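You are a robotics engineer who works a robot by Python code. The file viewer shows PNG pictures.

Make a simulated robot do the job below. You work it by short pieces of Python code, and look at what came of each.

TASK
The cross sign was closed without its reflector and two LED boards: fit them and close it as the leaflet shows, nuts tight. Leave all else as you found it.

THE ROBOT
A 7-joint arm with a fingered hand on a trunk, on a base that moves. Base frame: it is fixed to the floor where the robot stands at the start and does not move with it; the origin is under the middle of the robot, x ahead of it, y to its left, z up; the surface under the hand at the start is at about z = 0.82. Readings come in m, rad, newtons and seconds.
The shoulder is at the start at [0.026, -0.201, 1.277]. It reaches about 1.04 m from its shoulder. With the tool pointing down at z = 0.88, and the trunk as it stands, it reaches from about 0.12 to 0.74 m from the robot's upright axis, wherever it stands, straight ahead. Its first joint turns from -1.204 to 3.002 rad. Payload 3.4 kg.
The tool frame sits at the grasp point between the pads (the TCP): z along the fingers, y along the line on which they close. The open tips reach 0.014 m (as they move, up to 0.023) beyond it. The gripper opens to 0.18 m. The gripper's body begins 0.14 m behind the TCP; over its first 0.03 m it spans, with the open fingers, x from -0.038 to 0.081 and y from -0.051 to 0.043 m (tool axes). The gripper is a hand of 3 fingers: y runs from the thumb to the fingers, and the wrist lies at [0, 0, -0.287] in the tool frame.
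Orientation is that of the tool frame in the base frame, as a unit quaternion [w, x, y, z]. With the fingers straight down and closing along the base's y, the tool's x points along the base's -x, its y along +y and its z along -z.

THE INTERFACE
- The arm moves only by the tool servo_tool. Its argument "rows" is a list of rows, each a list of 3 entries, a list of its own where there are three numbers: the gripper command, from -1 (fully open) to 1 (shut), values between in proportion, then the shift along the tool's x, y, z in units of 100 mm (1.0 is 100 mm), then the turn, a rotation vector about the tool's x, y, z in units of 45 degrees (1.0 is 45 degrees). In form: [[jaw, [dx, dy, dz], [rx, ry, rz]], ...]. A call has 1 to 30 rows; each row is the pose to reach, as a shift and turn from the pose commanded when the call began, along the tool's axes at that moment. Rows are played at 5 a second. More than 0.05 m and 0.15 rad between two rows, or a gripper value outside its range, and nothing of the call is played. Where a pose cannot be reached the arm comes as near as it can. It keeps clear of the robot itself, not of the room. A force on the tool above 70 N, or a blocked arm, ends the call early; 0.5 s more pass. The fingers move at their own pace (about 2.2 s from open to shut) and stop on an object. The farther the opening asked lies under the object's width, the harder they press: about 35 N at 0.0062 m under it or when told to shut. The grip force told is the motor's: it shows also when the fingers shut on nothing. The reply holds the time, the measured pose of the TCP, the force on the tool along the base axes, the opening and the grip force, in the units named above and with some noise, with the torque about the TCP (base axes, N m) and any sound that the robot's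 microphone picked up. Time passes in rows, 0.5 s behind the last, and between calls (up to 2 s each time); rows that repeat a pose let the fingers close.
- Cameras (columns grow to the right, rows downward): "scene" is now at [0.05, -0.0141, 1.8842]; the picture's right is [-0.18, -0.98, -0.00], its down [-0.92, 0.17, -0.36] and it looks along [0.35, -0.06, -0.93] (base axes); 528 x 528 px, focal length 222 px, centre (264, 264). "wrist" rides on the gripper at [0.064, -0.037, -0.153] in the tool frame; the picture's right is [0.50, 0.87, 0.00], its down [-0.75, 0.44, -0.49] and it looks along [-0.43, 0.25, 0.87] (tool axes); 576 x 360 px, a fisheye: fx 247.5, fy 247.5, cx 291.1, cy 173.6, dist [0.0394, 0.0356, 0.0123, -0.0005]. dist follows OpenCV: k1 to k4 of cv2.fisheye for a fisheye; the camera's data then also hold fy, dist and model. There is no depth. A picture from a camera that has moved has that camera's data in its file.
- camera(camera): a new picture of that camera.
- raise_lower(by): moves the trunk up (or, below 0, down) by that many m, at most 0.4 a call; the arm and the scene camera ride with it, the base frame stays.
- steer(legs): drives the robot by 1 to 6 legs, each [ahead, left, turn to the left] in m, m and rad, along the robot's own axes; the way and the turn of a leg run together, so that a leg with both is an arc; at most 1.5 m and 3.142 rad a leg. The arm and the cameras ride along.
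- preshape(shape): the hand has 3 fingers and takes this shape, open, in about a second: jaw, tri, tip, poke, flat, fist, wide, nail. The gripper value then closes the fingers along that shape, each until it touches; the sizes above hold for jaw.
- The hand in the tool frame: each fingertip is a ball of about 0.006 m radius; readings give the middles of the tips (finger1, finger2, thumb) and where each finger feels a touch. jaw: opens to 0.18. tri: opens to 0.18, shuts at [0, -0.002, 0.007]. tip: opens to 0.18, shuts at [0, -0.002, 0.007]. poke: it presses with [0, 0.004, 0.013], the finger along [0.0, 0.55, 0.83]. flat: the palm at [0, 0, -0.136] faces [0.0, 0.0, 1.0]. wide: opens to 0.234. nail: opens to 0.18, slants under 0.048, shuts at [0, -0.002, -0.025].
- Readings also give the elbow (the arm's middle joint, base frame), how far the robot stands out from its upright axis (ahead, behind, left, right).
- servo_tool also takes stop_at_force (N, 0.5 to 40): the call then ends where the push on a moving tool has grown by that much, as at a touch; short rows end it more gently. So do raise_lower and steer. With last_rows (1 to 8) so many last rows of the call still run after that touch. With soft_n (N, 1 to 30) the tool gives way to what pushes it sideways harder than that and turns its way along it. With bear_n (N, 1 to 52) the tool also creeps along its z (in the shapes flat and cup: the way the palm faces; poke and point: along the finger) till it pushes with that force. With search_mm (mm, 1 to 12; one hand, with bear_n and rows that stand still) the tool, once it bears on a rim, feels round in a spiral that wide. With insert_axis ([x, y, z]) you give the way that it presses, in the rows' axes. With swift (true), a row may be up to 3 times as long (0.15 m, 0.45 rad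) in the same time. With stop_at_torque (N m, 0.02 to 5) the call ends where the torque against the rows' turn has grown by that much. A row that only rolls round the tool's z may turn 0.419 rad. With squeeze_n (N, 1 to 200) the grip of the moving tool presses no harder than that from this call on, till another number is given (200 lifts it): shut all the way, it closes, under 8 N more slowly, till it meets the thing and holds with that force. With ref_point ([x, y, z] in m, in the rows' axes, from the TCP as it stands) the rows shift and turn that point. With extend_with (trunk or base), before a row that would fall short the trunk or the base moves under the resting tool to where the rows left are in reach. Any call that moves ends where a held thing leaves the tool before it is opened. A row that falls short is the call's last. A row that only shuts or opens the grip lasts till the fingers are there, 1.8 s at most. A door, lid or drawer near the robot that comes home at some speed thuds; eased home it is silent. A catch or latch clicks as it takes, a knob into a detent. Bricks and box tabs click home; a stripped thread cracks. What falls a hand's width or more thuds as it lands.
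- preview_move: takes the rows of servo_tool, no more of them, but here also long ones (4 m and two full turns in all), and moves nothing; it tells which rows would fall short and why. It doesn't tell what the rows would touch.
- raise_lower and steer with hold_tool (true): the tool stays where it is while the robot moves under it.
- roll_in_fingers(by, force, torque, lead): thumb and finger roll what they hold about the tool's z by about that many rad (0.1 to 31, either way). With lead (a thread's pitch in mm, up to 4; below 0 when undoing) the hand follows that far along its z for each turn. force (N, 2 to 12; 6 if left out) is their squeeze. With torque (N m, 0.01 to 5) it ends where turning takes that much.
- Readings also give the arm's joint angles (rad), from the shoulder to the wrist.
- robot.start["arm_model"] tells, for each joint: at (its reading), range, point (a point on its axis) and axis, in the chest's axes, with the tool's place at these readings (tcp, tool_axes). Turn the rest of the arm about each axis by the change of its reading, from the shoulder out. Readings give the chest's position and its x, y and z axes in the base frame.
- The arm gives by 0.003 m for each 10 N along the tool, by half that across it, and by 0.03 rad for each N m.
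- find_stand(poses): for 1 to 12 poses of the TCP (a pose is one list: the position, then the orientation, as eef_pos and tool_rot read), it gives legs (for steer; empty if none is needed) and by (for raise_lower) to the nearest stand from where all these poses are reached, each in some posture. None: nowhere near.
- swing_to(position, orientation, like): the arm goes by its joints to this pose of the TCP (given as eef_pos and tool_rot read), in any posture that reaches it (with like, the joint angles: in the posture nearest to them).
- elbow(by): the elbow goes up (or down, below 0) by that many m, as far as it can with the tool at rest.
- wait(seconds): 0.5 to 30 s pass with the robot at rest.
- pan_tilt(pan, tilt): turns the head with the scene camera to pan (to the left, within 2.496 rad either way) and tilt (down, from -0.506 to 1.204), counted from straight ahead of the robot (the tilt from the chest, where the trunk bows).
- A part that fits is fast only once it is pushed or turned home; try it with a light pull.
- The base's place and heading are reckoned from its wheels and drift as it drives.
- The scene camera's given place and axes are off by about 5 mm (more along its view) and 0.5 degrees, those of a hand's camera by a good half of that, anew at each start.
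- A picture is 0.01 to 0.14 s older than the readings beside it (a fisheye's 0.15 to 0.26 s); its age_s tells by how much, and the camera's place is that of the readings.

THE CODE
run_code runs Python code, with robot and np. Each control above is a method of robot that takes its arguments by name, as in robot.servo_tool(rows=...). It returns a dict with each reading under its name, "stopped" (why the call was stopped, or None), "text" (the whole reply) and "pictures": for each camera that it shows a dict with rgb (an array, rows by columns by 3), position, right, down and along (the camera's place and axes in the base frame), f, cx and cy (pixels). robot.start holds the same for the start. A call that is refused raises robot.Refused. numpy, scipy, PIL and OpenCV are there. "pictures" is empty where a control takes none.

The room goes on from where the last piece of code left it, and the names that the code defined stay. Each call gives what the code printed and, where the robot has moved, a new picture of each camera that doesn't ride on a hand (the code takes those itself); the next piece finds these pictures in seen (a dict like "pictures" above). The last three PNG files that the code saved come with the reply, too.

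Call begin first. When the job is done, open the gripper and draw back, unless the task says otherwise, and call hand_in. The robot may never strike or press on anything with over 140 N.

Request:
begin()

```text
The code runs in /workdir/runs/start0.
clock: 0.0
eef_pos: [0.3797, 0.1176, 1.0974]
tool_rot: [-0.001, 0.0, 1.0, 0.001]
force: [0.1, 0.7, 0.2]
ft_torque: [-0.01, 0.02, -0.01]
width: 0.18
gripper_force: 0.0
shape: jaw
fingertips: [[0.0822, 0.048, 0.0072], [-0.0834, 0.0476, 0.0064], [0.0002, -0.0963, 0.0071]]
joint angles: [1.841, 0.206, -1.477, 2.089, 1.854, -1.574, 0.325]
elbow: [0.3965, -0.2495, 1.3738]
trunk travel left (down, up): [-0.383, 0.159]
robot x, y, heading: [-0.0021, 0.0004, -0.0]
stands out: [0.477, 0.255, 0.238, 0.32]
chest position: [0.0103, -0.0028, 1.2761]
chest axes: [[0.9997, 0.0, -0.0235], [0.0, 1.0, 0.0019], [0.0235, -0.0019, 0.9997]]
head pan, tilt: [-0.183, 1.201]
at 0 s; pictures: scene
```

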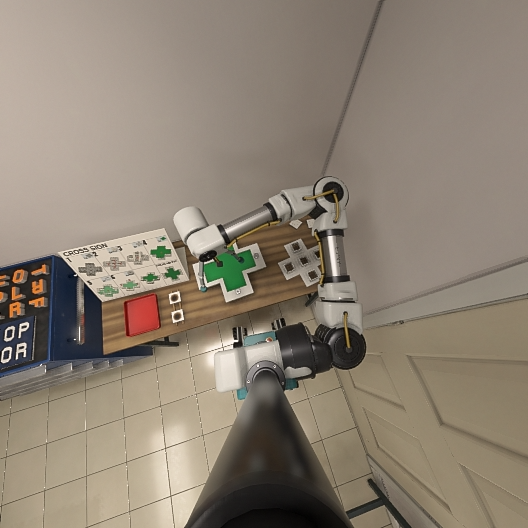

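```python
from PIL import Image
import cv2, json
print(robot.start.keys())
print(robot.start['arm_model'])
r=robot.camera(camera='wrist')
print(r['text'])
p=r['pictures']['wrist']
print({k:v for k,v in p.items() if k!='rgb'})
Image.fromarray(p['rgb']).resize((1152,720),Image.LANCZOS).save('w.png')
r=robot.camera(camera='scene')
s=r['pictures']['scene']
print({k:v for k,v in s.items() if k!='rgb'})
Image.fromarray(s['rgb'][190:380,40:350]).resize((1550,950),Image.LANCZOS).save('s.png')
```

```text
dict_keys(['stopped', 'text', 'clock', 'eef_pos', 'tool_rot', 'force', 'ft_torque', 'width', 'gripper_force', 'shape', 'fingertips', 'joint angles', 'elbow', 'trunk travel left (down, up)', 'robot x, y, heading', 'stands out', 'chest position', 'chest axes', 'head pan, tilt', 'pictures', 'arm_model'])
{'at': [1.8408, 0.20508, -1.47637, 2.08968, 1.85371, -1.57499, 0.32515], 'range': [[-1.15192, 2.96706], [-0.40143, 2.56563], [-2.56563, 2.56563], [0.03491, 2.51327], [-2.86234, 2.86234], [-2.00713, 2.00713], [-3.00197, 3.00197]], 'point': [[0.0163, -0.1236, 0.0008], [0.0163, -0.1985, 0.0009], [0.1251, -0.222, 0.0314], [0.3845, -0.2454, 0.1072], [0.3771, -0.1279, 0.1161], [0.3627, 0.1222, 0.1161], [0.364, 0.1221, 0.0611]], 'axis': [[0.0, -1.0, 0.0019], [0.2695, -0.0019, -0.963], [0.9428, -0.2033, 0.2642], [-0.2867, -0.0904, 0.9537], [-0.32, 0.9474, -0.0064], [0.9471, 0.3201, 0.0225], [0.0247, -0.0028, -0.9997]], 'slides': [False, False, False, False, False, False, False], 'tcp': [0.3698, 0.1214, -0.1711], 'tool_axes': [[-0.9997, -0.0006, -0.0247], [-0.0006, 1.0, -0.0028], [0.0247, -0.0028, -0.9997]]}
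taken
{'position': array([0.3153, 0.0806, 1.2489]), 'right': array([-0.4992,  0.8664,  0.0013]), 'down': array([0.7548, 0.4342, 0.4917]), 'along': array([ 0.4254,  0.2465, -0.8708]), 'f': 247.5, 'cx': 291.1, 'cy': 173.6, 'fy': 247.5, 'dist': array([ 0.0394,  0.0356,  0.0123, -0.0005]), 'model': 'fisheye', 'age_s': 0.184}
{'position': array([ 0.05  , -0.0141,  1.8842]), 'right': array([-0.1827, -0.9832, -0.0014]), 'down': array([-0.9174,  0.171 , -0.3594]), 'along': array([ 0.3535, -0.0644, -0.9332]), 'f': 222.5, 'cx': 264.0, 'cy': 264.0, 'age_s': 0.094}
at 0 s; pictures: w.png, s.png
```

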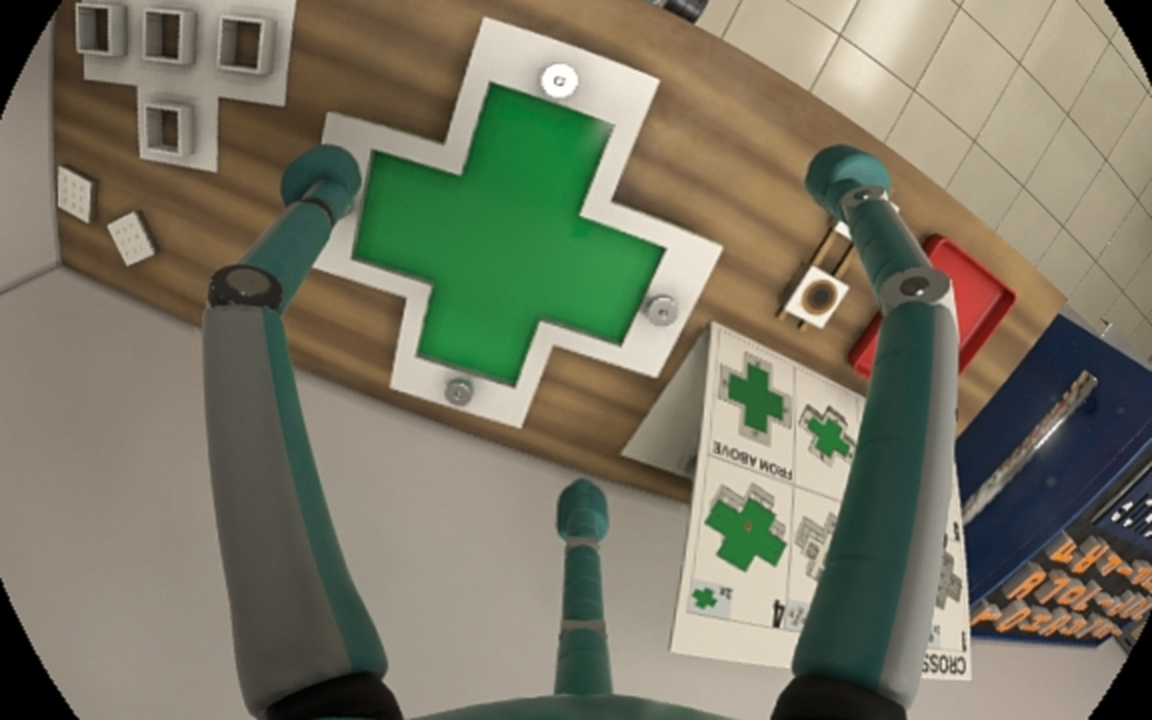

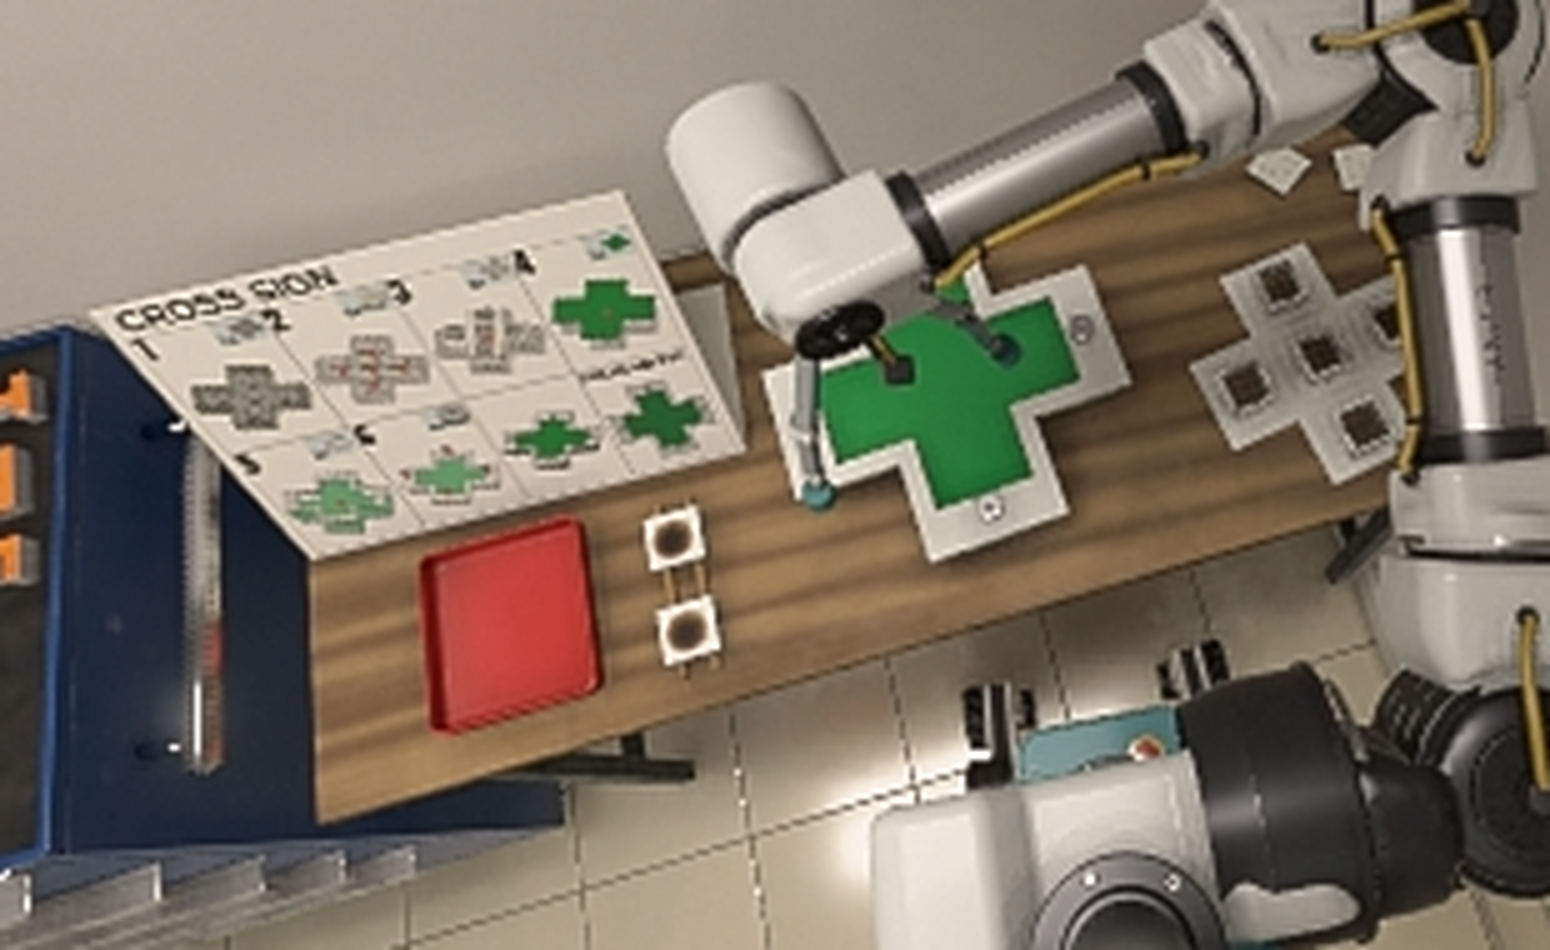

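```python
from scipy.spatial.transform import Rotation as Rot
np.set_printoptions(precision=4,suppress=True,linewidth=160)
def q2R(q): return Rot.from_quat([q[1],q[2],q[3],q[0]]).as_matrix()
def R2q(R):
    q=Rot.from_matrix(R).as_quat(); return [float(q[3]),float(q[0]),float(q[1]),float(q[2])]
def ray(p,u,v):
    if p.get('model')=='fisheye':
        K=np.array([[p['f'],0,p['cx']],[0,p['fy'],p['cy']],[0,0,1.]])
        x=(u-p['cx'])/p['f']; y=(v-p['cy'])/p['fy']; td=np.hypot(x,y); th=td; k=p['dist']
        for _ in range(20):
            f=th*(1+k[0]*th**2+k[1]*th**4+k[2]*th**6+k[3]*th**8)-td
            df=1+3*k[0]*th**2+5*k[1]*th**4+7*k[2]*th**6+9*k[3]*th**8
            th-=f/df
        s=np.sin(th)/max(td,1e-9)
        d=np.array([x*s,y*s,np.cos(th)])
    else:
        d=np.array([(u-p['cx'])/p['f'],(v-p['cy'])/p['f'],1.])
    w=d[0]*np.array(p['right'])+d[1]*np.array(p['down'])+d[2]*np.array(p['along'])
    return w/np.linalg.norm(w)
def hit(p,u,v,z):
    d=ray(p,u,v); o=np.array(p['position']); return o+d*(z-o[2])/d[2]
def proj(p,P):
    P=np.asarray(P,float); d=P-np.array(p['position'])
    x=d@np.array(p['right']); y=d@np.array(p['down']); z=d@np.array(p['along'])
    if p.get('model')=='fisheye':
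        r=np.hypot(x,y); th=np.arctan2(r,z); k=p['dist']
        td=th*(1+k[0]*th**2+k[1]*th**4+k[2]*th**6+k[3]*th**8)
        s=td/np.maximum(r,1e-9)
        return np.stack([p['cx']+p['f']*x*s,p['cy']+p['fy']*y*s],-1)
    return np.stack([p['cx']+p['f']*x/z,p['cy']+p['f']*y/z],-1)
def tri(obs):
    A=np.zeros((3,3));b=np.zeros(3)
    for p,u,v in obs:
        d=ray(p,u,v);M=np.eye(3)-np.outer(d,d);A+=M;b+=M@np.array(p['position'])
    X=np.linalg.solve(A,b)
    return X,[np.round(proj(p,X)-[u,v],1) for p,u,v in obs]
def ortho(p,z,x0,x1,y0,y1,res=0.0005,grid=0.02,name=None):
    # picture: up = +x, left = +y
    xs=np.arange(x1,x0,-res); ys=np.arange(y1,y0,-res)
    X,Y=np.meshgrid(xs,ys,indexing='ij')
    P=np.stack([X,Y,np.full_like(X,z)],-1)
    uv=proj(p,P).astype(np.float32)
    im=cv2.remap(p['rgb'],uv[...,0],uv[...,1],cv2.INTER_CUBIC)
    im=np.ascontiguousarray(im)
    if grid:
        for x in np.arange(np.ceil(x0/grid)*grid,x1,grid):
            r=int(round((x1-x)/res)); cv2.line(im,(0,r),(8,r),(255,255,0),1); cv2.putText(im,'%.3f'%x,(10,r+4),0,0.38,(255,255,0),1)
            for y in np.arange(np.ceil(y0/grid)*grid,y1,grid):
                c=int(round((y1-y)/res)); cv2.drawMarker(im,(c,r),(255,0,255),cv2.MARKER_CROSS,5,1)
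        for y in np.arange(np.ceil(y0/grid)*grid,y1,grid):
            c=int(round((y1-y)/res)); cv2.line(im,(c,0),(c,8),(255,255,0),1); cv2.putText(im,'%.3f'%y,(c-18,20),0,0.38,(255,255,0),1)
    if name: Image.fromarray(im).save(name)
    return im
w0=p; s0=s
ortho(s0,0.82,0.15,0.75,-0.5,0.75,res=0.001,grid=0.05,name='o1.png')
ortho(w0,0.82,0.15,0.75,-0.5,0.75,res=0.001,grid=0.05,name='o2.png')
```

```text
at 0 s; pictures: o1.png, o2.png
```

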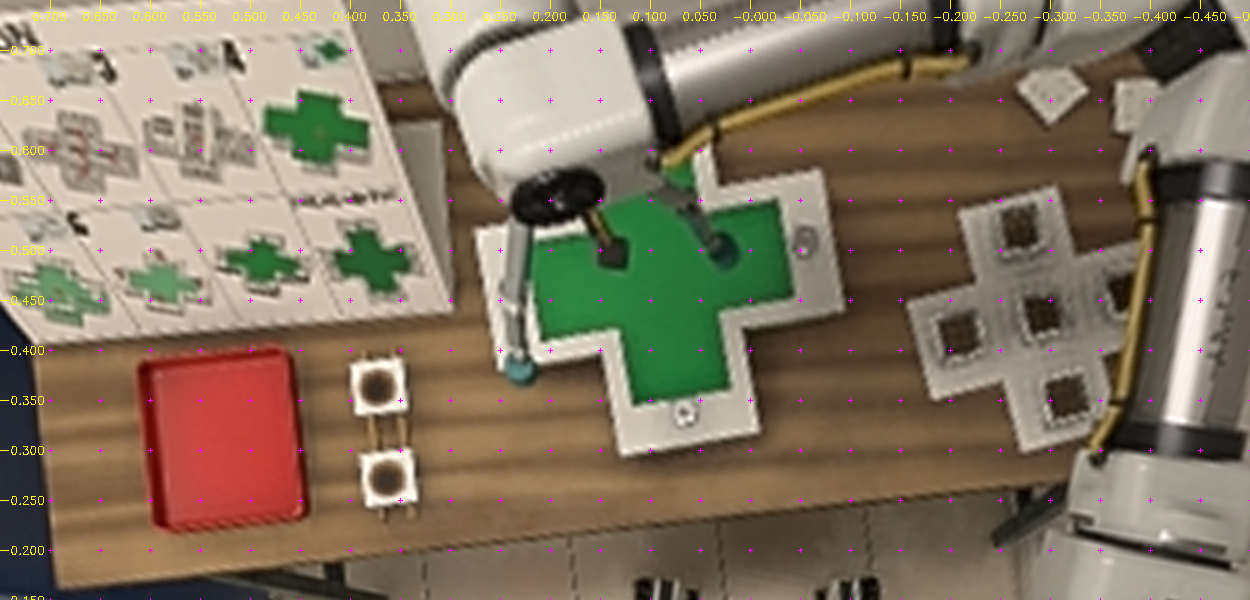

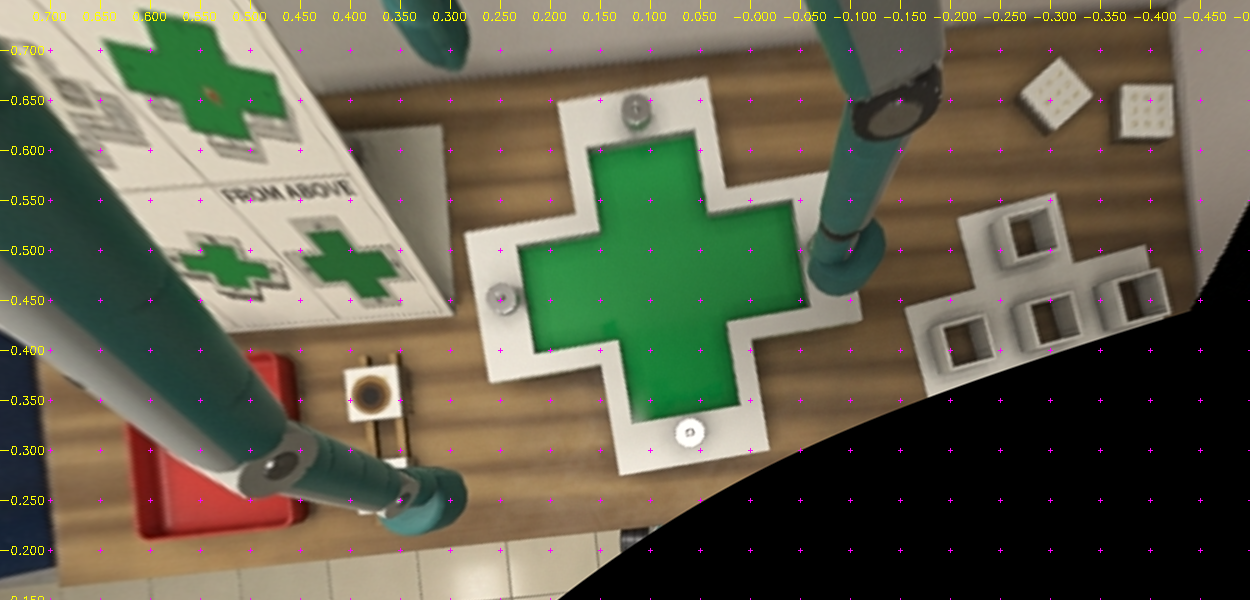

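```python
print(tri([(s0,164,228),(w0,335.5,325)]))
print(tri([(s0,40+745/5,190+452/5),(w0,714/2,323/2)]))
# sign corners
print(tri([(s0,40+931/5,190+562/5),(w0,660/2,79/2)]))
print(tri([(s0,40+1068/5,190+513/5),(w0,484/2,17/2)]))
print(tri([(s0,40+990/5,190+508/5),(w0,559/2,80/2)]))
ST={'r':robot.start}
def upd(r):
    ST['r']=r; return r
def pose():
    r=ST['r']; return np.array(r['eef_pos'],float), q2R(r['tool_rot'])
def brief(r):
    ks=['clock','eef_pos','tool_rot','force','ft_torque','width','gripper_force','stopped']
    return ' | '.join('%s %s'%(k,r.get(k)) for k in ks)
CAMP=np.array([0.064,-0.037,-0.153]); 
R0=q2R(robot.start['tool_rot'])
CAMR=R0.T@np.stack([w0['right'],w0['down'],w0['along']],1)
print(CAMR, R0.T@(w0['position']-np.array(robot.start['eef_pos'])))
def Rdown(yaw_deg):
    # yaw 0: tool y along +y
    return Rot.from_euler('z',yaw_deg,degrees=True).as_matrix()@np.diag([-1.,1,-1])
G={'jaw':-1.0}
def mkrows(P,R,jaw,step=0.03,rstep=0.12,frm=None,hold=0,nmin=1):
    p0,Rc=frm if frm is not None else pose()
    d=Rc.T@(np.asarray(P,float)-p0); rv=Rot.from_matrix(Rc.T@R).as_rotvec()
    n=max(nmin,int(np.ceil(np.linalg.norm(d)/step)),int(np.ceil(np.linalg.norm(rv)/rstep)))
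    rows=[[float(jaw),(d*i/n*10).tolist(),(rv*i/n/(np.pi/4)).tolist()] for i in range(1,n+1)]
    return rows+[rows[-1]]*hold
def preview(P,R):
    p0,Rc=pose(); d=Rc.T@(np.asarray(P,float)-p0); rv=Rot.from_matrix(Rc.T@R).as_rotvec()
    rows=[[G['jaw'],(d*i/8*10).tolist(),(rv*i/8/(np.pi/4)).tolist()] for i in range(1,9)]
    return robot.preview_move(rows=rows)['text']
def cam_pose_for(C,look,down_hint):
    a=np.asarray(look,float)-np.asarray(C,float); a/=np.linalg.norm(a)
    d=np.asarray(down_hint,float); d=d-a*(d@a); d/=np.linalg.norm(d)
    r=np.cross(d,a)
    U,_,Vt=np.linalg.svd(CAMR); CR=U@Vt
    R=np.stack([r,d,a],1)@CR.T
    return np.asarray(C,float)-R@CAMP,R
print(preview([0.33,0.42,1.10],Rdown(0)))
```

```text
(array([0.585 , 0.3084, 1.0809]), [array([-0.3,  0.4]), array([-1.2,  0.4])])
(array([0.4297, 0.2911, 0.8389]), [array([-0.1, -0.2]), array([ 0.1, -0.5])])
(array([0.2797, 0.1225, 0.8735]), [array([-0.5,  0.1]), array([-1.5, -0.8])])
(array([ 0.3032, -0.0092,  0.8639]), [array([-0.2,  0.3]), array([-1.1,  0.2])])
(array([0.3181, 0.0616, 0.877 ]), [array([-0.4,  0.3]), array([-1.4, -0.1])])
[[ 0.4992 -0.7538 -0.4271]
 [ 0.8664  0.4352  0.2448]
 [ 0.0014 -0.4923  0.8704]] [ 0.0647 -0.0367 -0.1514]
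would fall short: row 7, 8 (row 7: joint 2 at its end (1 is at the shoulder); short by 0.034 m and 0.0 rad; no clear posture reaches the last pose from here; it does with the base 0.0 m ahead and 0.1 to the left; it does with the tool turned by [0.262, 0.0, 0.0] rad about the base axes; with extend_with the robot looks for a place from which the rows are in reach)
fingertips at the last pose, as now bent (base frame): [[0.245, 0.469, 1.092], [0.411, 0.469, 1.092], [0.328, 0.325, 1.092]]
at 0 s; pictures: scene
```

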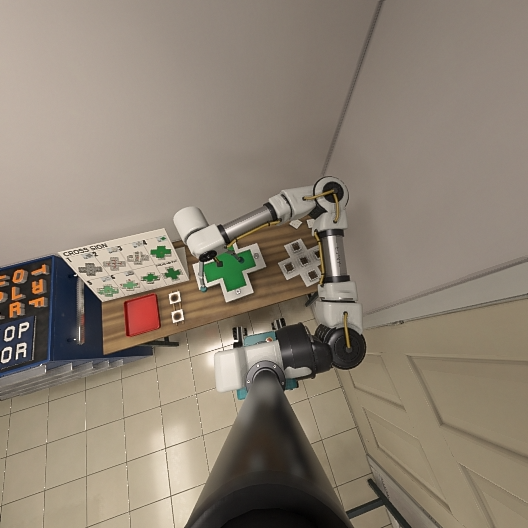

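```python
for C,L,dh in [([0.25,0.40,1.15],[0.49,0.48,0.96],[0.5,0.3,0.8]),([0.27,0.42,1.12],[0.49,0.45,0.96],[0.5,0.1,0.8]),([0.27,0.55,1.12],[0.48,0.60,0.96],[0.5,0.3,0.8])]:
    P,R=cam_pose_for(C,L,dh); print(P,R[:,2],P-0.287*R[:,2]); print(preview(P,R))
```

```text
[0.3727 0.4398 1.0394] [ 0.4014  0.069  -0.9133] [0.2575 0.42   1.3015]
would fall short: row 7, 8 (row 7: joint 2 at its end (1 is at the shoulder); short by 0.043 m and 0.052 rad; no clear posture reaches the last pose from here; it does with the base 0.0 m ahead and 0.1 to the left; it does with the tool turned by [0.367, 0.332, 0.192] rad about the base axes; with extend_with the robot looks for a place from which the rows are in reach)
fingertips at the last pose, as now bent (base frame): [[0.301, 0.498, 1.004], [0.453, 0.479, 1.07], [0.366, 0.346, 1.022]]
[0.4    0.4377 1.012 ] [ 0.4167  0.0417 -0.9081] [0.2804 0.4257 1.2726]
would fall short: row 7, 8 (row 7: joint 2 at its end (1 is at the shoulder); short by 0.043 m and 0.07 rad; no clear posture reaches the last pose from here; it does with the base 0.0 m ahead and 0.1 to the left; it does with the tool turned by [0.436, 0.209, 0.209] rad about the base axes; with extend_with the robot looks for a place from which the rows are in reach)
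fingertips at the last pose, as now bent (base frame): [[0.345, 0.513, 0.982], [0.486, 0.453, 1.045], [0.371, 0.349, 0.987]]
[0.3966 0.5785 1.0103] [ 0.4195  0.0113 -0.9077] [0.2762 0.5752 1.2708]
would fall short: row 5, 6, 7, 8 (row 5: joint 2 at its end (1 is at the shoulder); short by 0.055 m and 0.052 rad; no clear posture reaches the last pose from here; it does with the base 0.0 m ahead and 0.3 to the left; with extend_with the robot looks for a place from which the rows are in reach)
fingertips at the last pose, as now bent (base frame): [[0.329, 0.639, 0.972], [0.478, 0.614, 1.04], [0.384, 0.484, 0.996]]
at 0 s; pictures: scene
```

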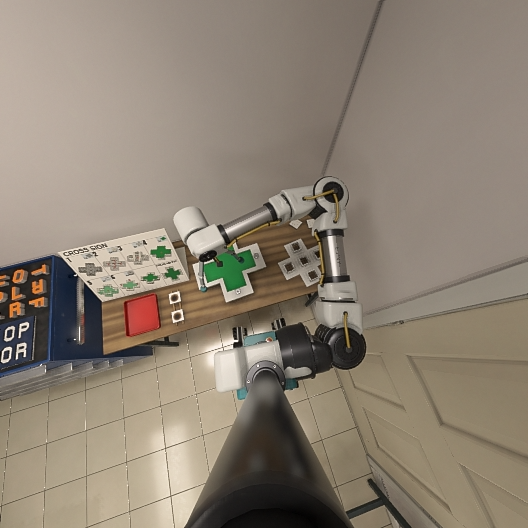

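```python
ortho(s0,0.03,-0.6,0.8,-0.9,1.4,res=0.002,grid=0.1,name='o1.png')
Image.fromarray(s0['rgb'][280:420,130:370]).resize((1440,840),Image.LANCZOS).save('s.png')
```

```text
at 0 s; pictures: o1.png, s.png
```

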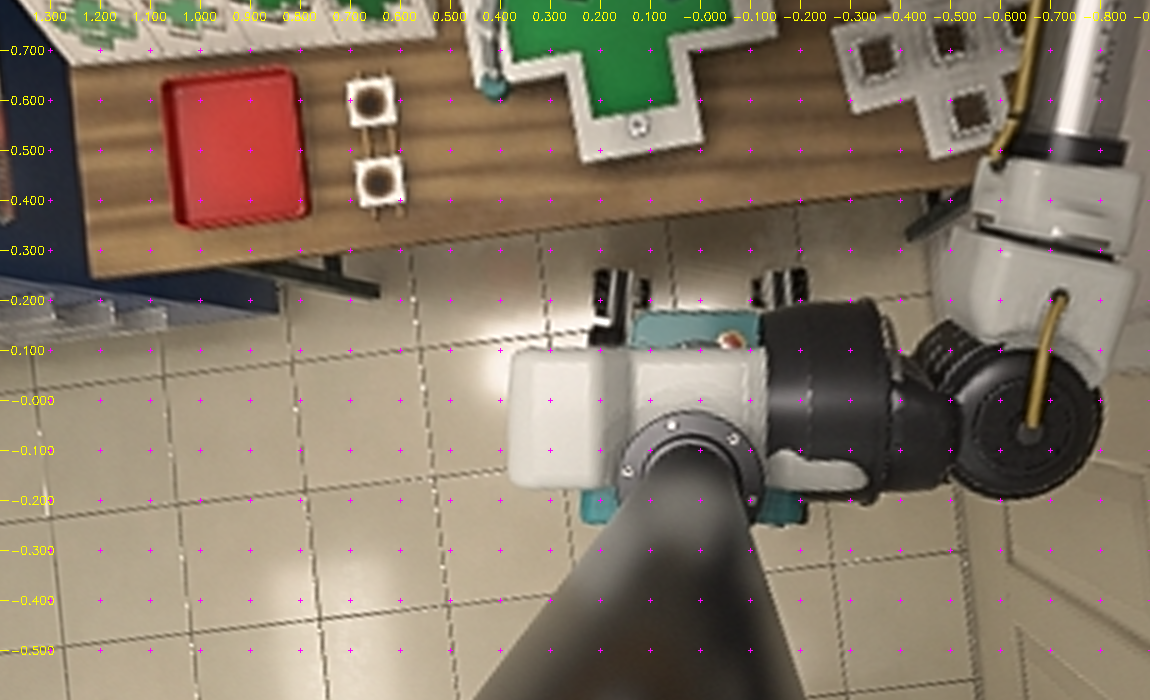

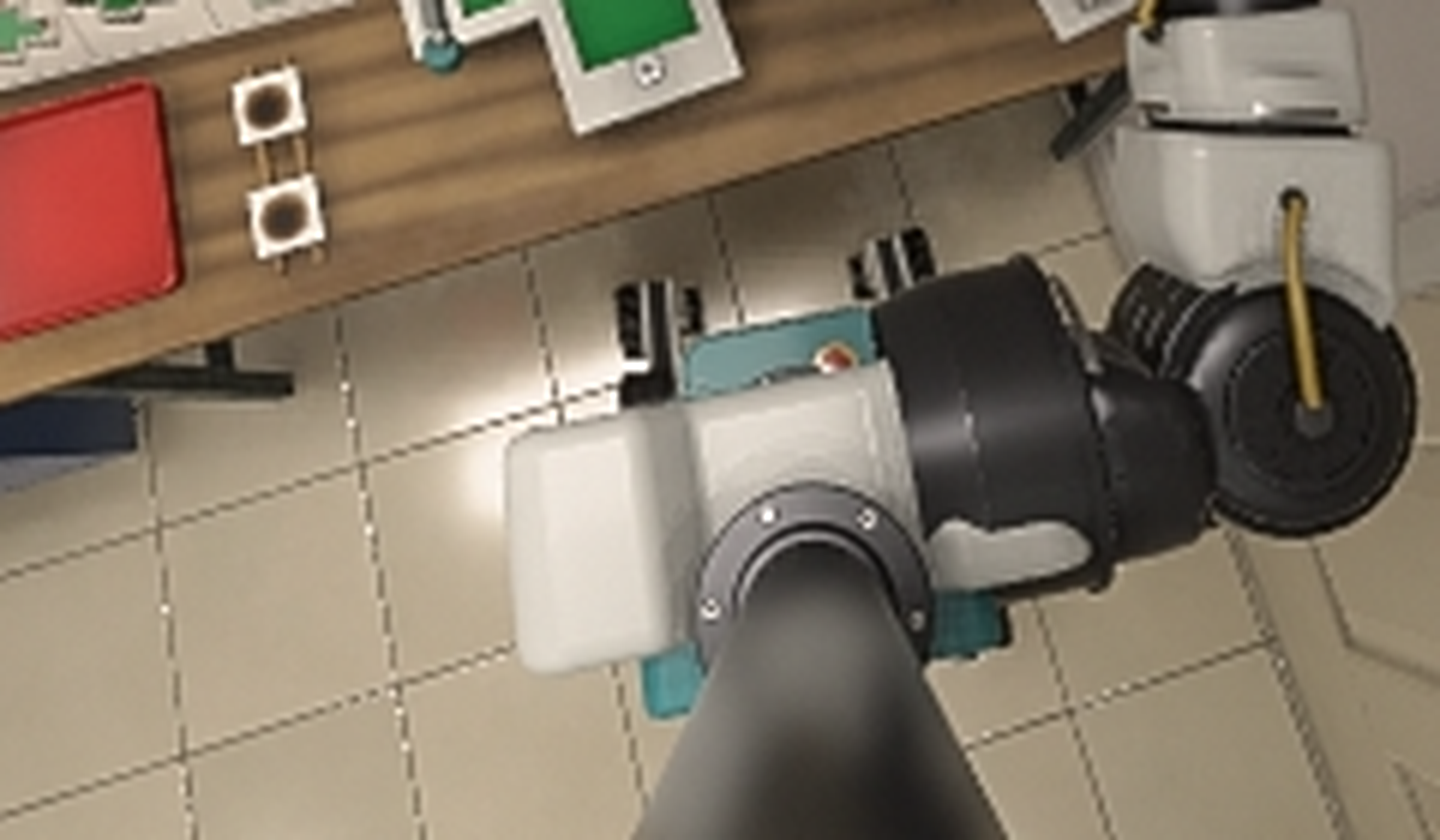

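```python
r=upd(robot.steer(legs=[[-0.03,0.28,0.0]])); print(r['text'])
def go(P,R=None,jaw=None,step=0.03,rstep=0.12,hold=0,show=False,**kw):
    if R is None: R=pose()[1]
    if jaw is None: jaw=G['jaw']
    G['jaw']=jaw
    rows=mkrows(P,R,jaw,step,rstep,hold=hold)
    while len(rows)>30:
        # long way: go in two parts
        p0,Rc=pose(); mid=(p0+np.asarray(P))/2; Rm=Rc@Rot.from_rotvec(Rot.from_matrix(Rc.T@R).as_rotvec()/2).as_matrix()
        r=go(mid,Rm,jaw,step,rstep,**kw)
        if r['stopped']: return r
        rows=mkrows(P,R,jaw,step,rstep,hold=hold)
    r=upd(robot.servo_tool(rows=rows,**kw))
    if show or r['stopped']: print(brief(r))
    return r
def wcam(name=None,scale=2):
    r=robot.camera(camera='wrist'); p=r['pictures']['wrist']
    if name: Image.fromarray(p['rgb']).resize((576*scale,360*scale),Image.LANCZOS).save(name)
    return p
P,R=cam_pose_for([0.24,0.48,1.14],[0.48,0.51,0.96],[0.5,0.3,0.8]); print(P,R[:,2]); print(preview(P,R))
```

```text
clock: 2.8
eef_pos: [0.3494, 0.3868, 1.0949]
tool_rot: [-0.001, 0.001, 1.0, -0.001]
force: [-0.5, -0.1, 0.5]
ft_torque: [0.07, -0.04, 0.0]
width: 0.18
gripper_force: 0.1
shape: jaw
fingertips: [[0.0822, 0.048, 0.0072], [-0.0834, 0.0476, 0.0064], [0.0002, -0.0963, 0.0071]]
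joint angles: [1.84, 0.227, -1.473, 2.107, 1.854, -1.573, 0.323]
elbow: [0.3657, 0.0139, 1.3727]
trunk travel left (down, up): [-0.383, 0.159]
robot x, y, heading: [-0.0275, 0.2707, -0.004]
stands out: [0.475, 0.273, 0.259, 0.321]
chest position: [-0.0195, 0.2756, 1.2763]
chest axes: [[0.9997, -0.0039, -0.0234], [0.0038, 1.0, -0.0035], [0.0234, 0.0034, 0.9997]]
head pan, tilt: [-0.183, 1.199]
[0.3689 0.4938 1.0302] [ 0.4238 -0.0639 -0.9035]
every row is in reach
fingertips at the last pose, as now bent (base frame): [[0.308, 0.558, 0.992], [0.454, 0.524, 1.063], [0.351, 0.4, 1.023]]
at 3 s; pictures: scene
```

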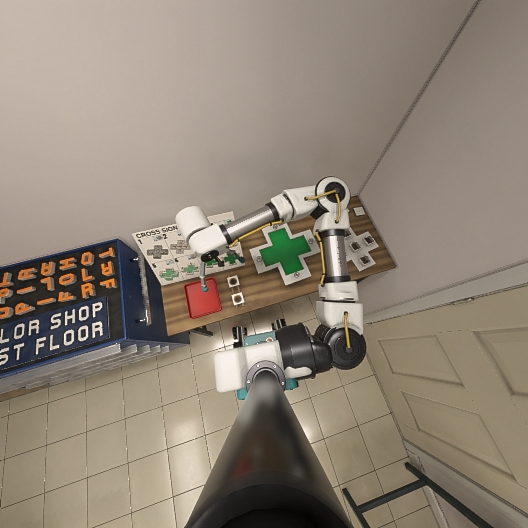

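```python
go(P,R,show=True)
robot.wait(seconds=0.5)
l1=wcam()
Image.fromarray(l1['rgb'][::-1,::-1]).resize((1728,1080),Image.LANCZOS).save('w.png')
```

```text
clock 4.4 | eef_pos [0.3678, 0.5045, 1.0291] | tool_rot [0.22, 0.106, 0.97, -0.014] | force [0.1, 0.6, 0.9] | ft_torque [-0.02, -0.05, 0.0] | width 0.18 | gripper_force 0.0 | stopped None
at 5 s; pictures: scene, w.png
```

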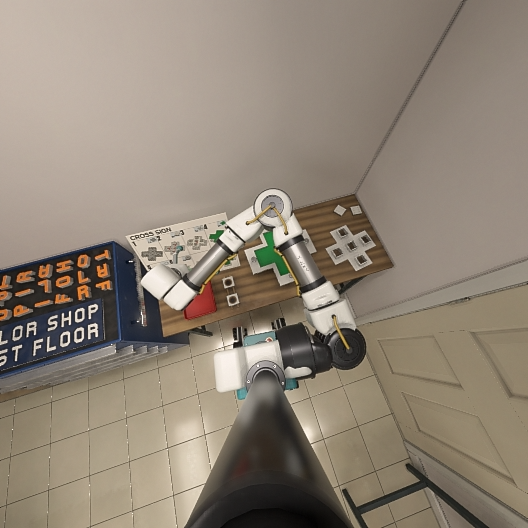

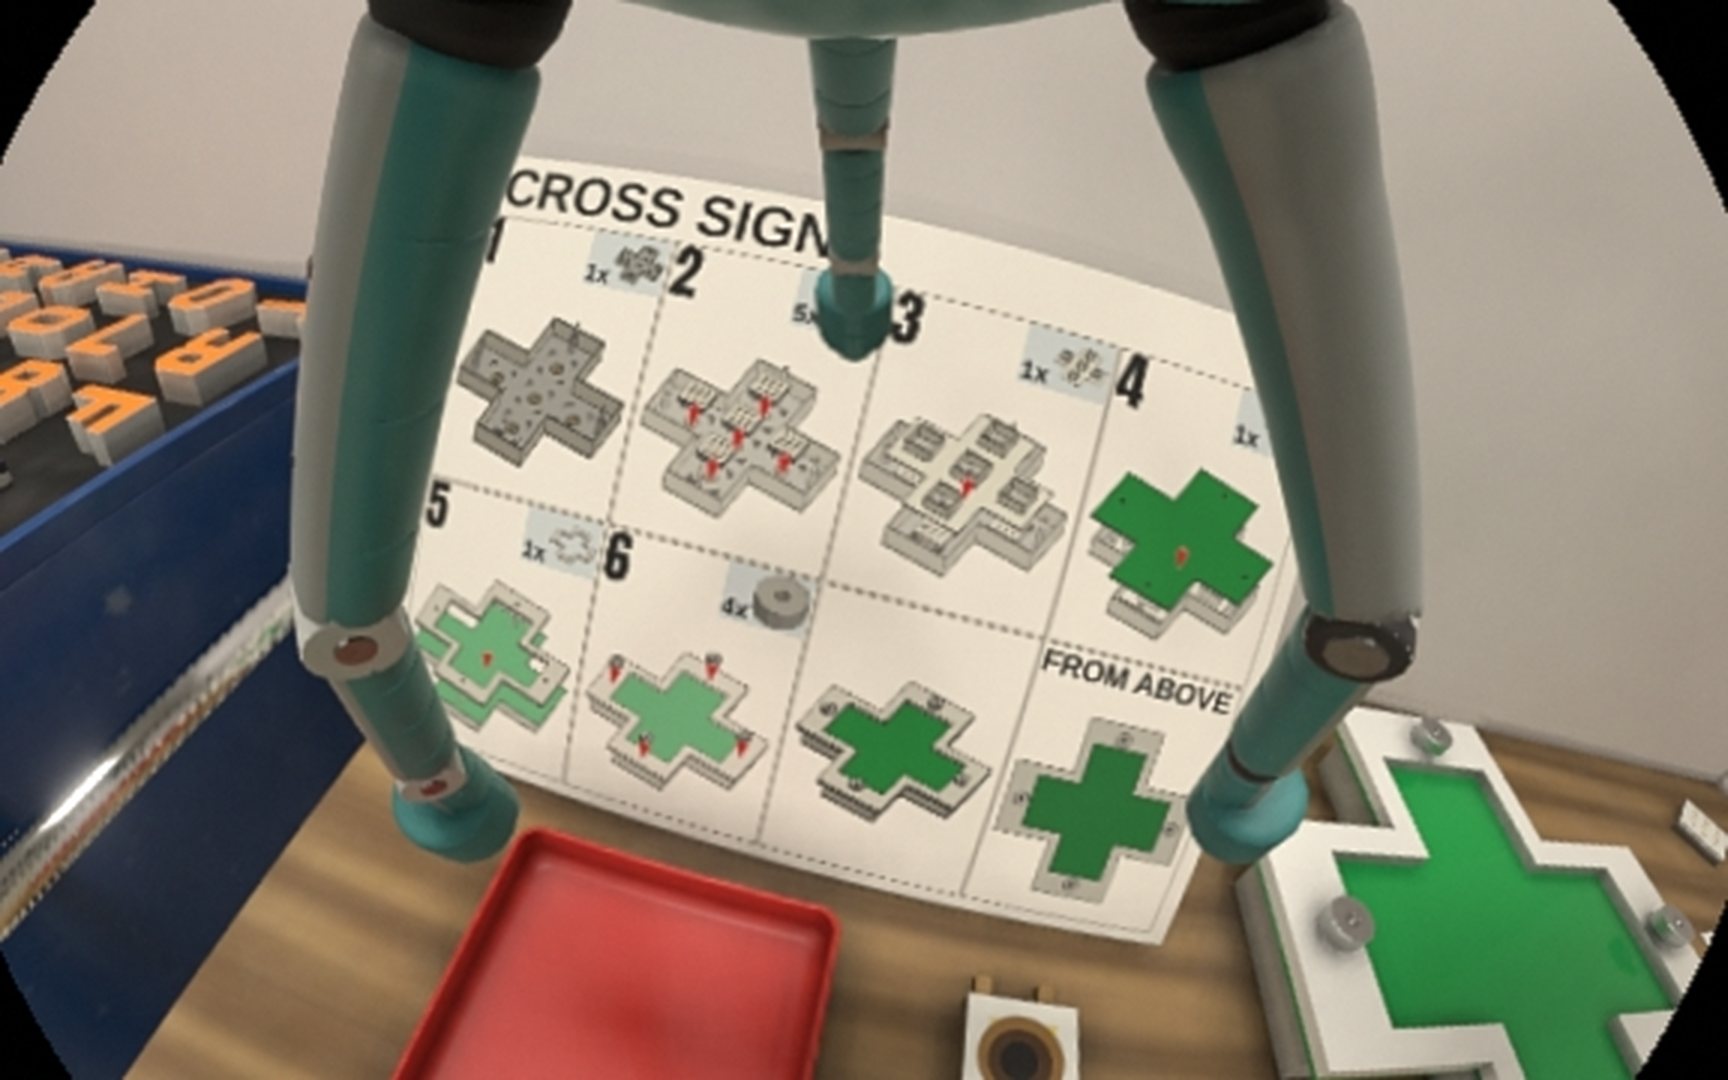

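```python
def unrot(X,Y,s=3): return 575-((X+0.5)/s-0.5), 359-((Y+0.5)/s-0.5)
s1=seen['scene']
print(tri([(l1,*unrot(1160,943)),(w0,714/2,323/2)]))
print(tri([(l1,*unrot(1181,555)),(w0,749/2,525/2)]))
print(tri([(l1,*unrot(1130,380)),(w0,778/2,613/2)]))
print(tri([(l1,*unrot(683,272)),(s0,40+277/5,190+322/5)]))
print(tri([(l1,*unrot(437,505)),(s0,40+247/5,190+467/5)]))
```

```text
(array([0.4375, 0.3031, 0.8171]), [array([-0. , -0.4]), array([-0.1,  0.3])])
(array([0.5292, 0.3702, 0.9804]), [array([-0. , -1.6]), array([0.1, 1.2])])
(array([0.562 , 0.417 , 1.0395]), [array([-0. , -1.3]), array([0.2, 1. ])])
(array([0.5409, 0.6155, 1.0381]), [array([-4.1, -2.9]), array([-2.1,  0.3])])
(array([0.4616, 0.7055, 0.9302]), [array([-2.7, -0.9]), array([-1.1,  0.5])])
at 5 s; pictures: none, as the robot has not moved
```

```python
LP=np.array([[0.4375,0.3031,0.8171],[0.5292,0.3702,0.9804],[0.562,0.417,1.0395],[0.5409,0.6155,1.0381],[0.4616,0.7055,0.9302]])
LC=LP.mean(0); Ln=np.linalg.svd(LP-LC)[2][2]; Ln*=np.sign(Ln[2]); print(Ln,(LP-LC)@Ln)
Lu=np.array([0,0,1.])-Ln*Ln[2]; Lu/=np.linalg.norm(Lu); Lr=np.cross(Lu,Ln); print(Lu,Lr)
def hitL(p,u,v):
    d=ray(p,u,v);o=p['position'];return o+d*((LC-o)@Ln)/(d@Ln)
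for n,xy in dict(p1=(540,390),p2=(738,435),p3=(965,490),p4=(1181,555),p5=(490,660),p6=(675,720)).items():
    print(n,hitL(l1,*unrot(*xy)))
def rectL(p,c,w,h,res):
    a=np.arange(-w/2,w/2,res);b=np.arange(h/2,-h/2,-res)
    B,A=np.meshgrid(b,a,indexing='ij')
    P=c+A[...,None]*Lr+B[...,None]*Lu
    uv=proj(p,P).astype(np.float32)
    return cv2.remap(p['rgb'],uv[...,0],uv[...,1],cv2.INTER_LANCZOS4)
c2=hitL(l1,*unrot(738,435))
# tool z tilted 45deg from straight down toward the leaflet
def leafpose(c,dist):
    z=-Ln*0.96+np.array([0,0,-0.28]); z/=np.linalg.norm(z)
    # the picture's down runs along the leaflet's up
    a=z; 
    dcam=np.array([-0.866,0.5,0]); # tool dir that is the picture's down
    u=Lu-a*(Lu@a); u/=np.linalg.norm(u); rr=np.cross(u,a)
    Rw=np.stack([rr,u,a],1); Rt=np.stack([np.cross(dcam,[0,0,1]),dcam,[0,0,1]],1)
    R=Rw@Rt.T
    C=c+Ln*dist
    return C-R@CAMP,R
P,R=leafpose(c2,0.215); print(P,R[:,2],[(P+R@np.array(t)-LC)@Ln for t in robot.start['fingertips']]); print(preview(P,R))
```

```text
[-0.8462 -0.0931  0.5247] [-0.0007  0.0011  0.0001 -0.0013  0.0008]
[0.5216 0.0574 0.8513] [ 0.1093 -0.994   0.    ]
p1 [0.5001 0.6722 0.9848]
p2 [0.5105 0.5751 0.9843]
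p3 [0.5216 0.474  0.9844]
p4 [0.5312 0.3706 0.9816]
p5 [0.4316 0.6642 0.873 ]
p6 [0.4412 0.5677 0.8713]
[0.4892 0.5728 1.0446] [ 0.7174  0.0789 -0.6922] [np.float64(0.052760987889338314), np.float64(0.02339667980405462), np.float64(0.05309830221140996)]
every row is in reach
fingertips at the last pose, as now bent (base frame): [[0.452, 0.643, 1.01], [0.56, 0.571, 1.113], [0.471, 0.478, 1.008]]
at 5 s; pictures: scene
```

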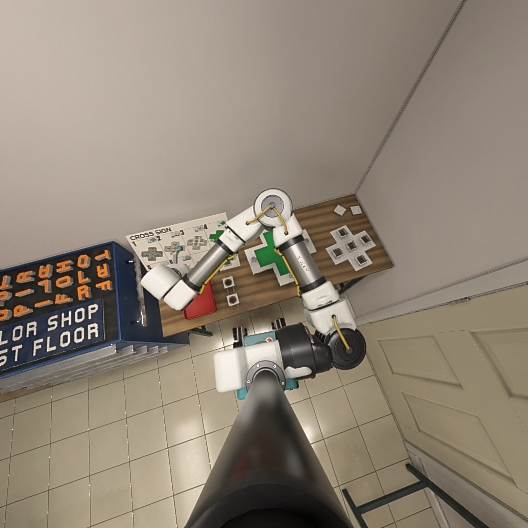

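```python
def leafpose(c,dist):
    a=-Ln
    dcam=np.array([-0.866,0.5,0])
    u=Lu; rr=np.cross(u,a)
    Rw=np.stack([rr,u,a],1); Rt=np.stack([np.cross(dcam,[0,0,1]),dcam,[0,0,1]],1)
    R=Rw@Rt.T; U,_,Vt=np.linalg.svd(R); R=U@Vt
    C=c+Ln*dist
    return C-R@CAMP,R
P,R=leafpose(c2-Lu*0.025,0.205); print(P,R[:,2],[(P+R@np.array(t)-LC)@Ln for t in robot.start['fingertips']]); t=preview(P,R); print(t)
if t.startswith('every'):
    go(P+Ln*0.02,R,show=True); go(P,R,show=True,stop_at_force=4)
    robot.wait(seconds=0.5)
    ims=[wcam() for i in range(3)]
    l2=dict(ims[0]); l2['rgb']=np.mean([i['rgb'] for i in ims],0).astype(np.uint8)
    Image.fromarray(l2['rgb'][::-1,::-1]).resize((1728,1080),Image.LANCZOS).save('w.png')
    Image.fromarray(rectL(l2,c2+Lu*0.01,0.32,0.14,0.0002)).save('l.png')
```

```text
[0.492  0.5731 1.0533] [ 0.8462  0.0931 -0.5247] [np.float64(0.04480000000000004), np.float64(0.04560000000000005), np.float64(0.04489999999999996)]
every row is in reach
fingertips at the last pose, as now bent (base frame): [[0.464, 0.644, 1.014], [0.548, 0.569, 1.136], [0.483, 0.479, 1.012]]
clock 7.8 | eef_pos [0.4749, 0.5651, 1.0667] | tool_rot [0.462, 0.181, 0.854, 0.156] | force [0.0, 0.3, 0.1] | ft_torque [-0.01, 0.02, 0.05] | width 0.18 | gripper_force 0.1 | stopped None
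clock 10.3 | eef_pos [0.494, 0.5701, 1.0551] | tool_rot [0.465, 0.179, 0.854, 0.153] | force [-0.3, -0.3, 0.0] | ft_torque [0.03, 0.0, -0.02] | width 0.18 | gripper_force 0.1 | stopped None
at 11 s; pictures: scene, w.png, l.png
```

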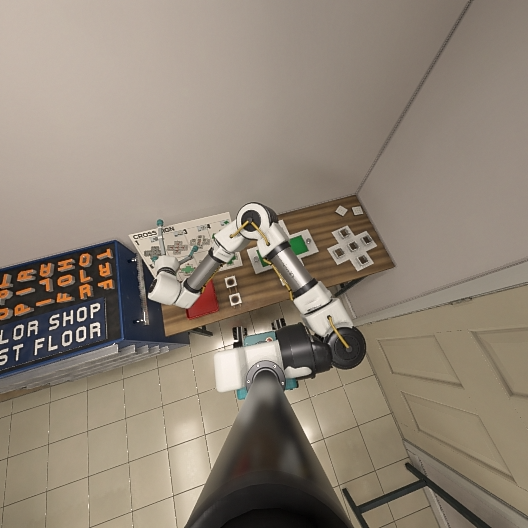

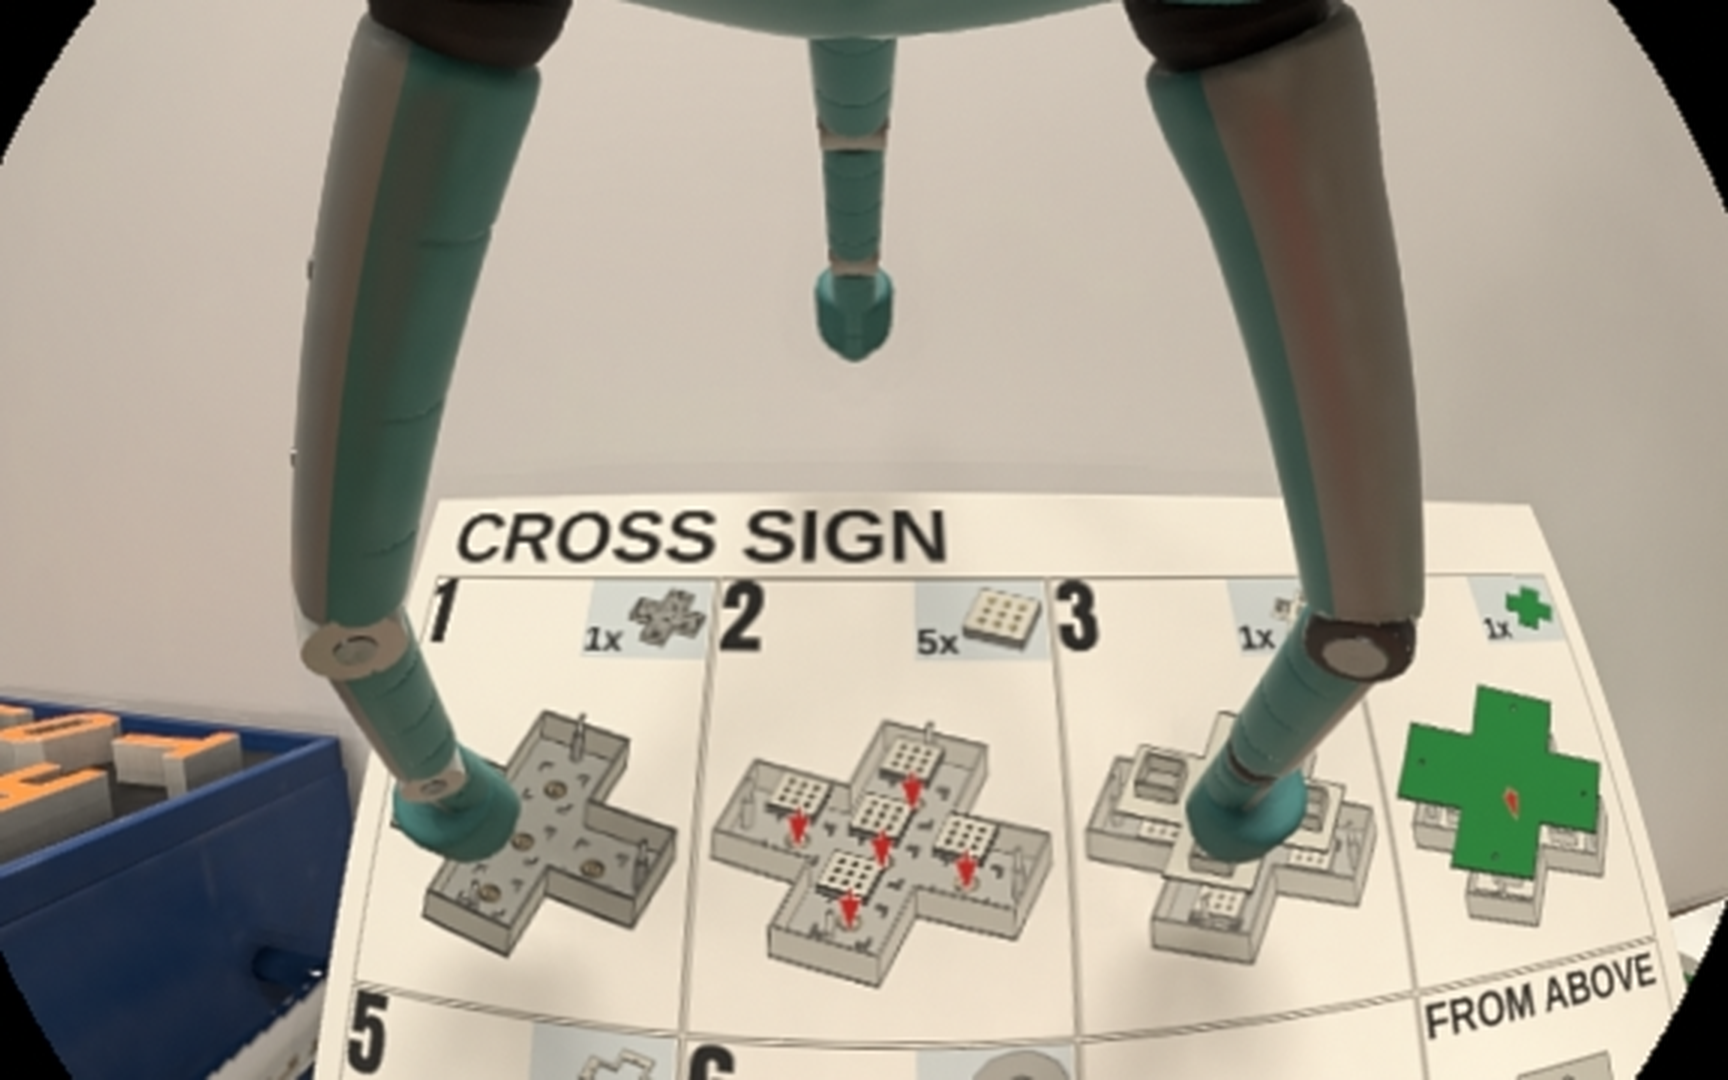

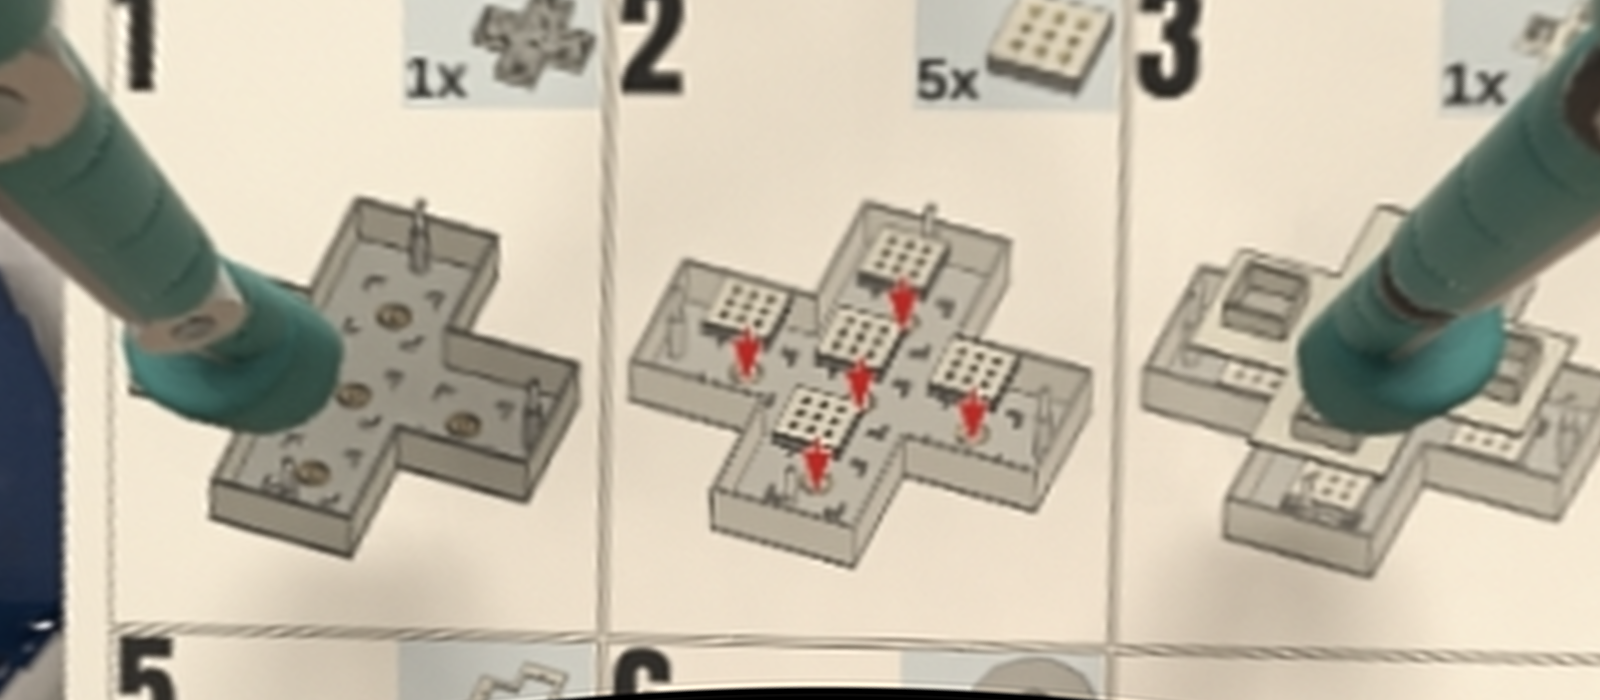

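```python
def avgcam(n=3):
    robot.wait(seconds=0.5)
    ims=[wcam() for i in range(n)]
    p=dict(ims[0]); p['rgb']=np.mean([i['rgb'] for i in ims],0).astype(np.uint8); return p
c3=hitL(l1,*unrot(965,490))
P,R=leafpose(c3-Lu*0.035+Lr*0.01,0.205); go(P,R,show=True,stop_at_force=4)
l3=avgcam()
Image.fromarray(rectL(l3,c3+Lu*0.012+Lr*0.03,0.2,0.14,0.00015)).save('l.png')
c6=hitL(l1,*unrot(675,720))
P,R=leafpose(c6-Lu*0.0-Lr*0.045,0.225); print(P,[(P+R@np.array(t)) for t in robot.start['fingertips']],P-0.287*R[:,2]); print(preview(P,R))
```

```text
clock 16.4 | eef_pos [0.4972, 0.4591, 1.0463] | tool_rot [0.464, 0.179, 0.854, 0.154] | force [0.0, 0.1, -0.1] | ft_torque [0.02, -0.03, -0.02] | width 0.18 | gripper_force 0.0 | stopped None
[0.4139 0.61   0.972 ] [array([0.3863, 0.6901, 0.928 ]), array([0.4694, 0.6156, 1.0504]), array([0.4038, 0.5251, 0.9271])] [0.171  0.5833 1.1226]
every row is in reach
fingertips at the last pose, as now bent (base frame): [[0.386, 0.692, 0.925], [0.47, 0.618, 1.048], [0.404, 0.527, 0.926]]
at 17 s; pictures: scene, l.png
```

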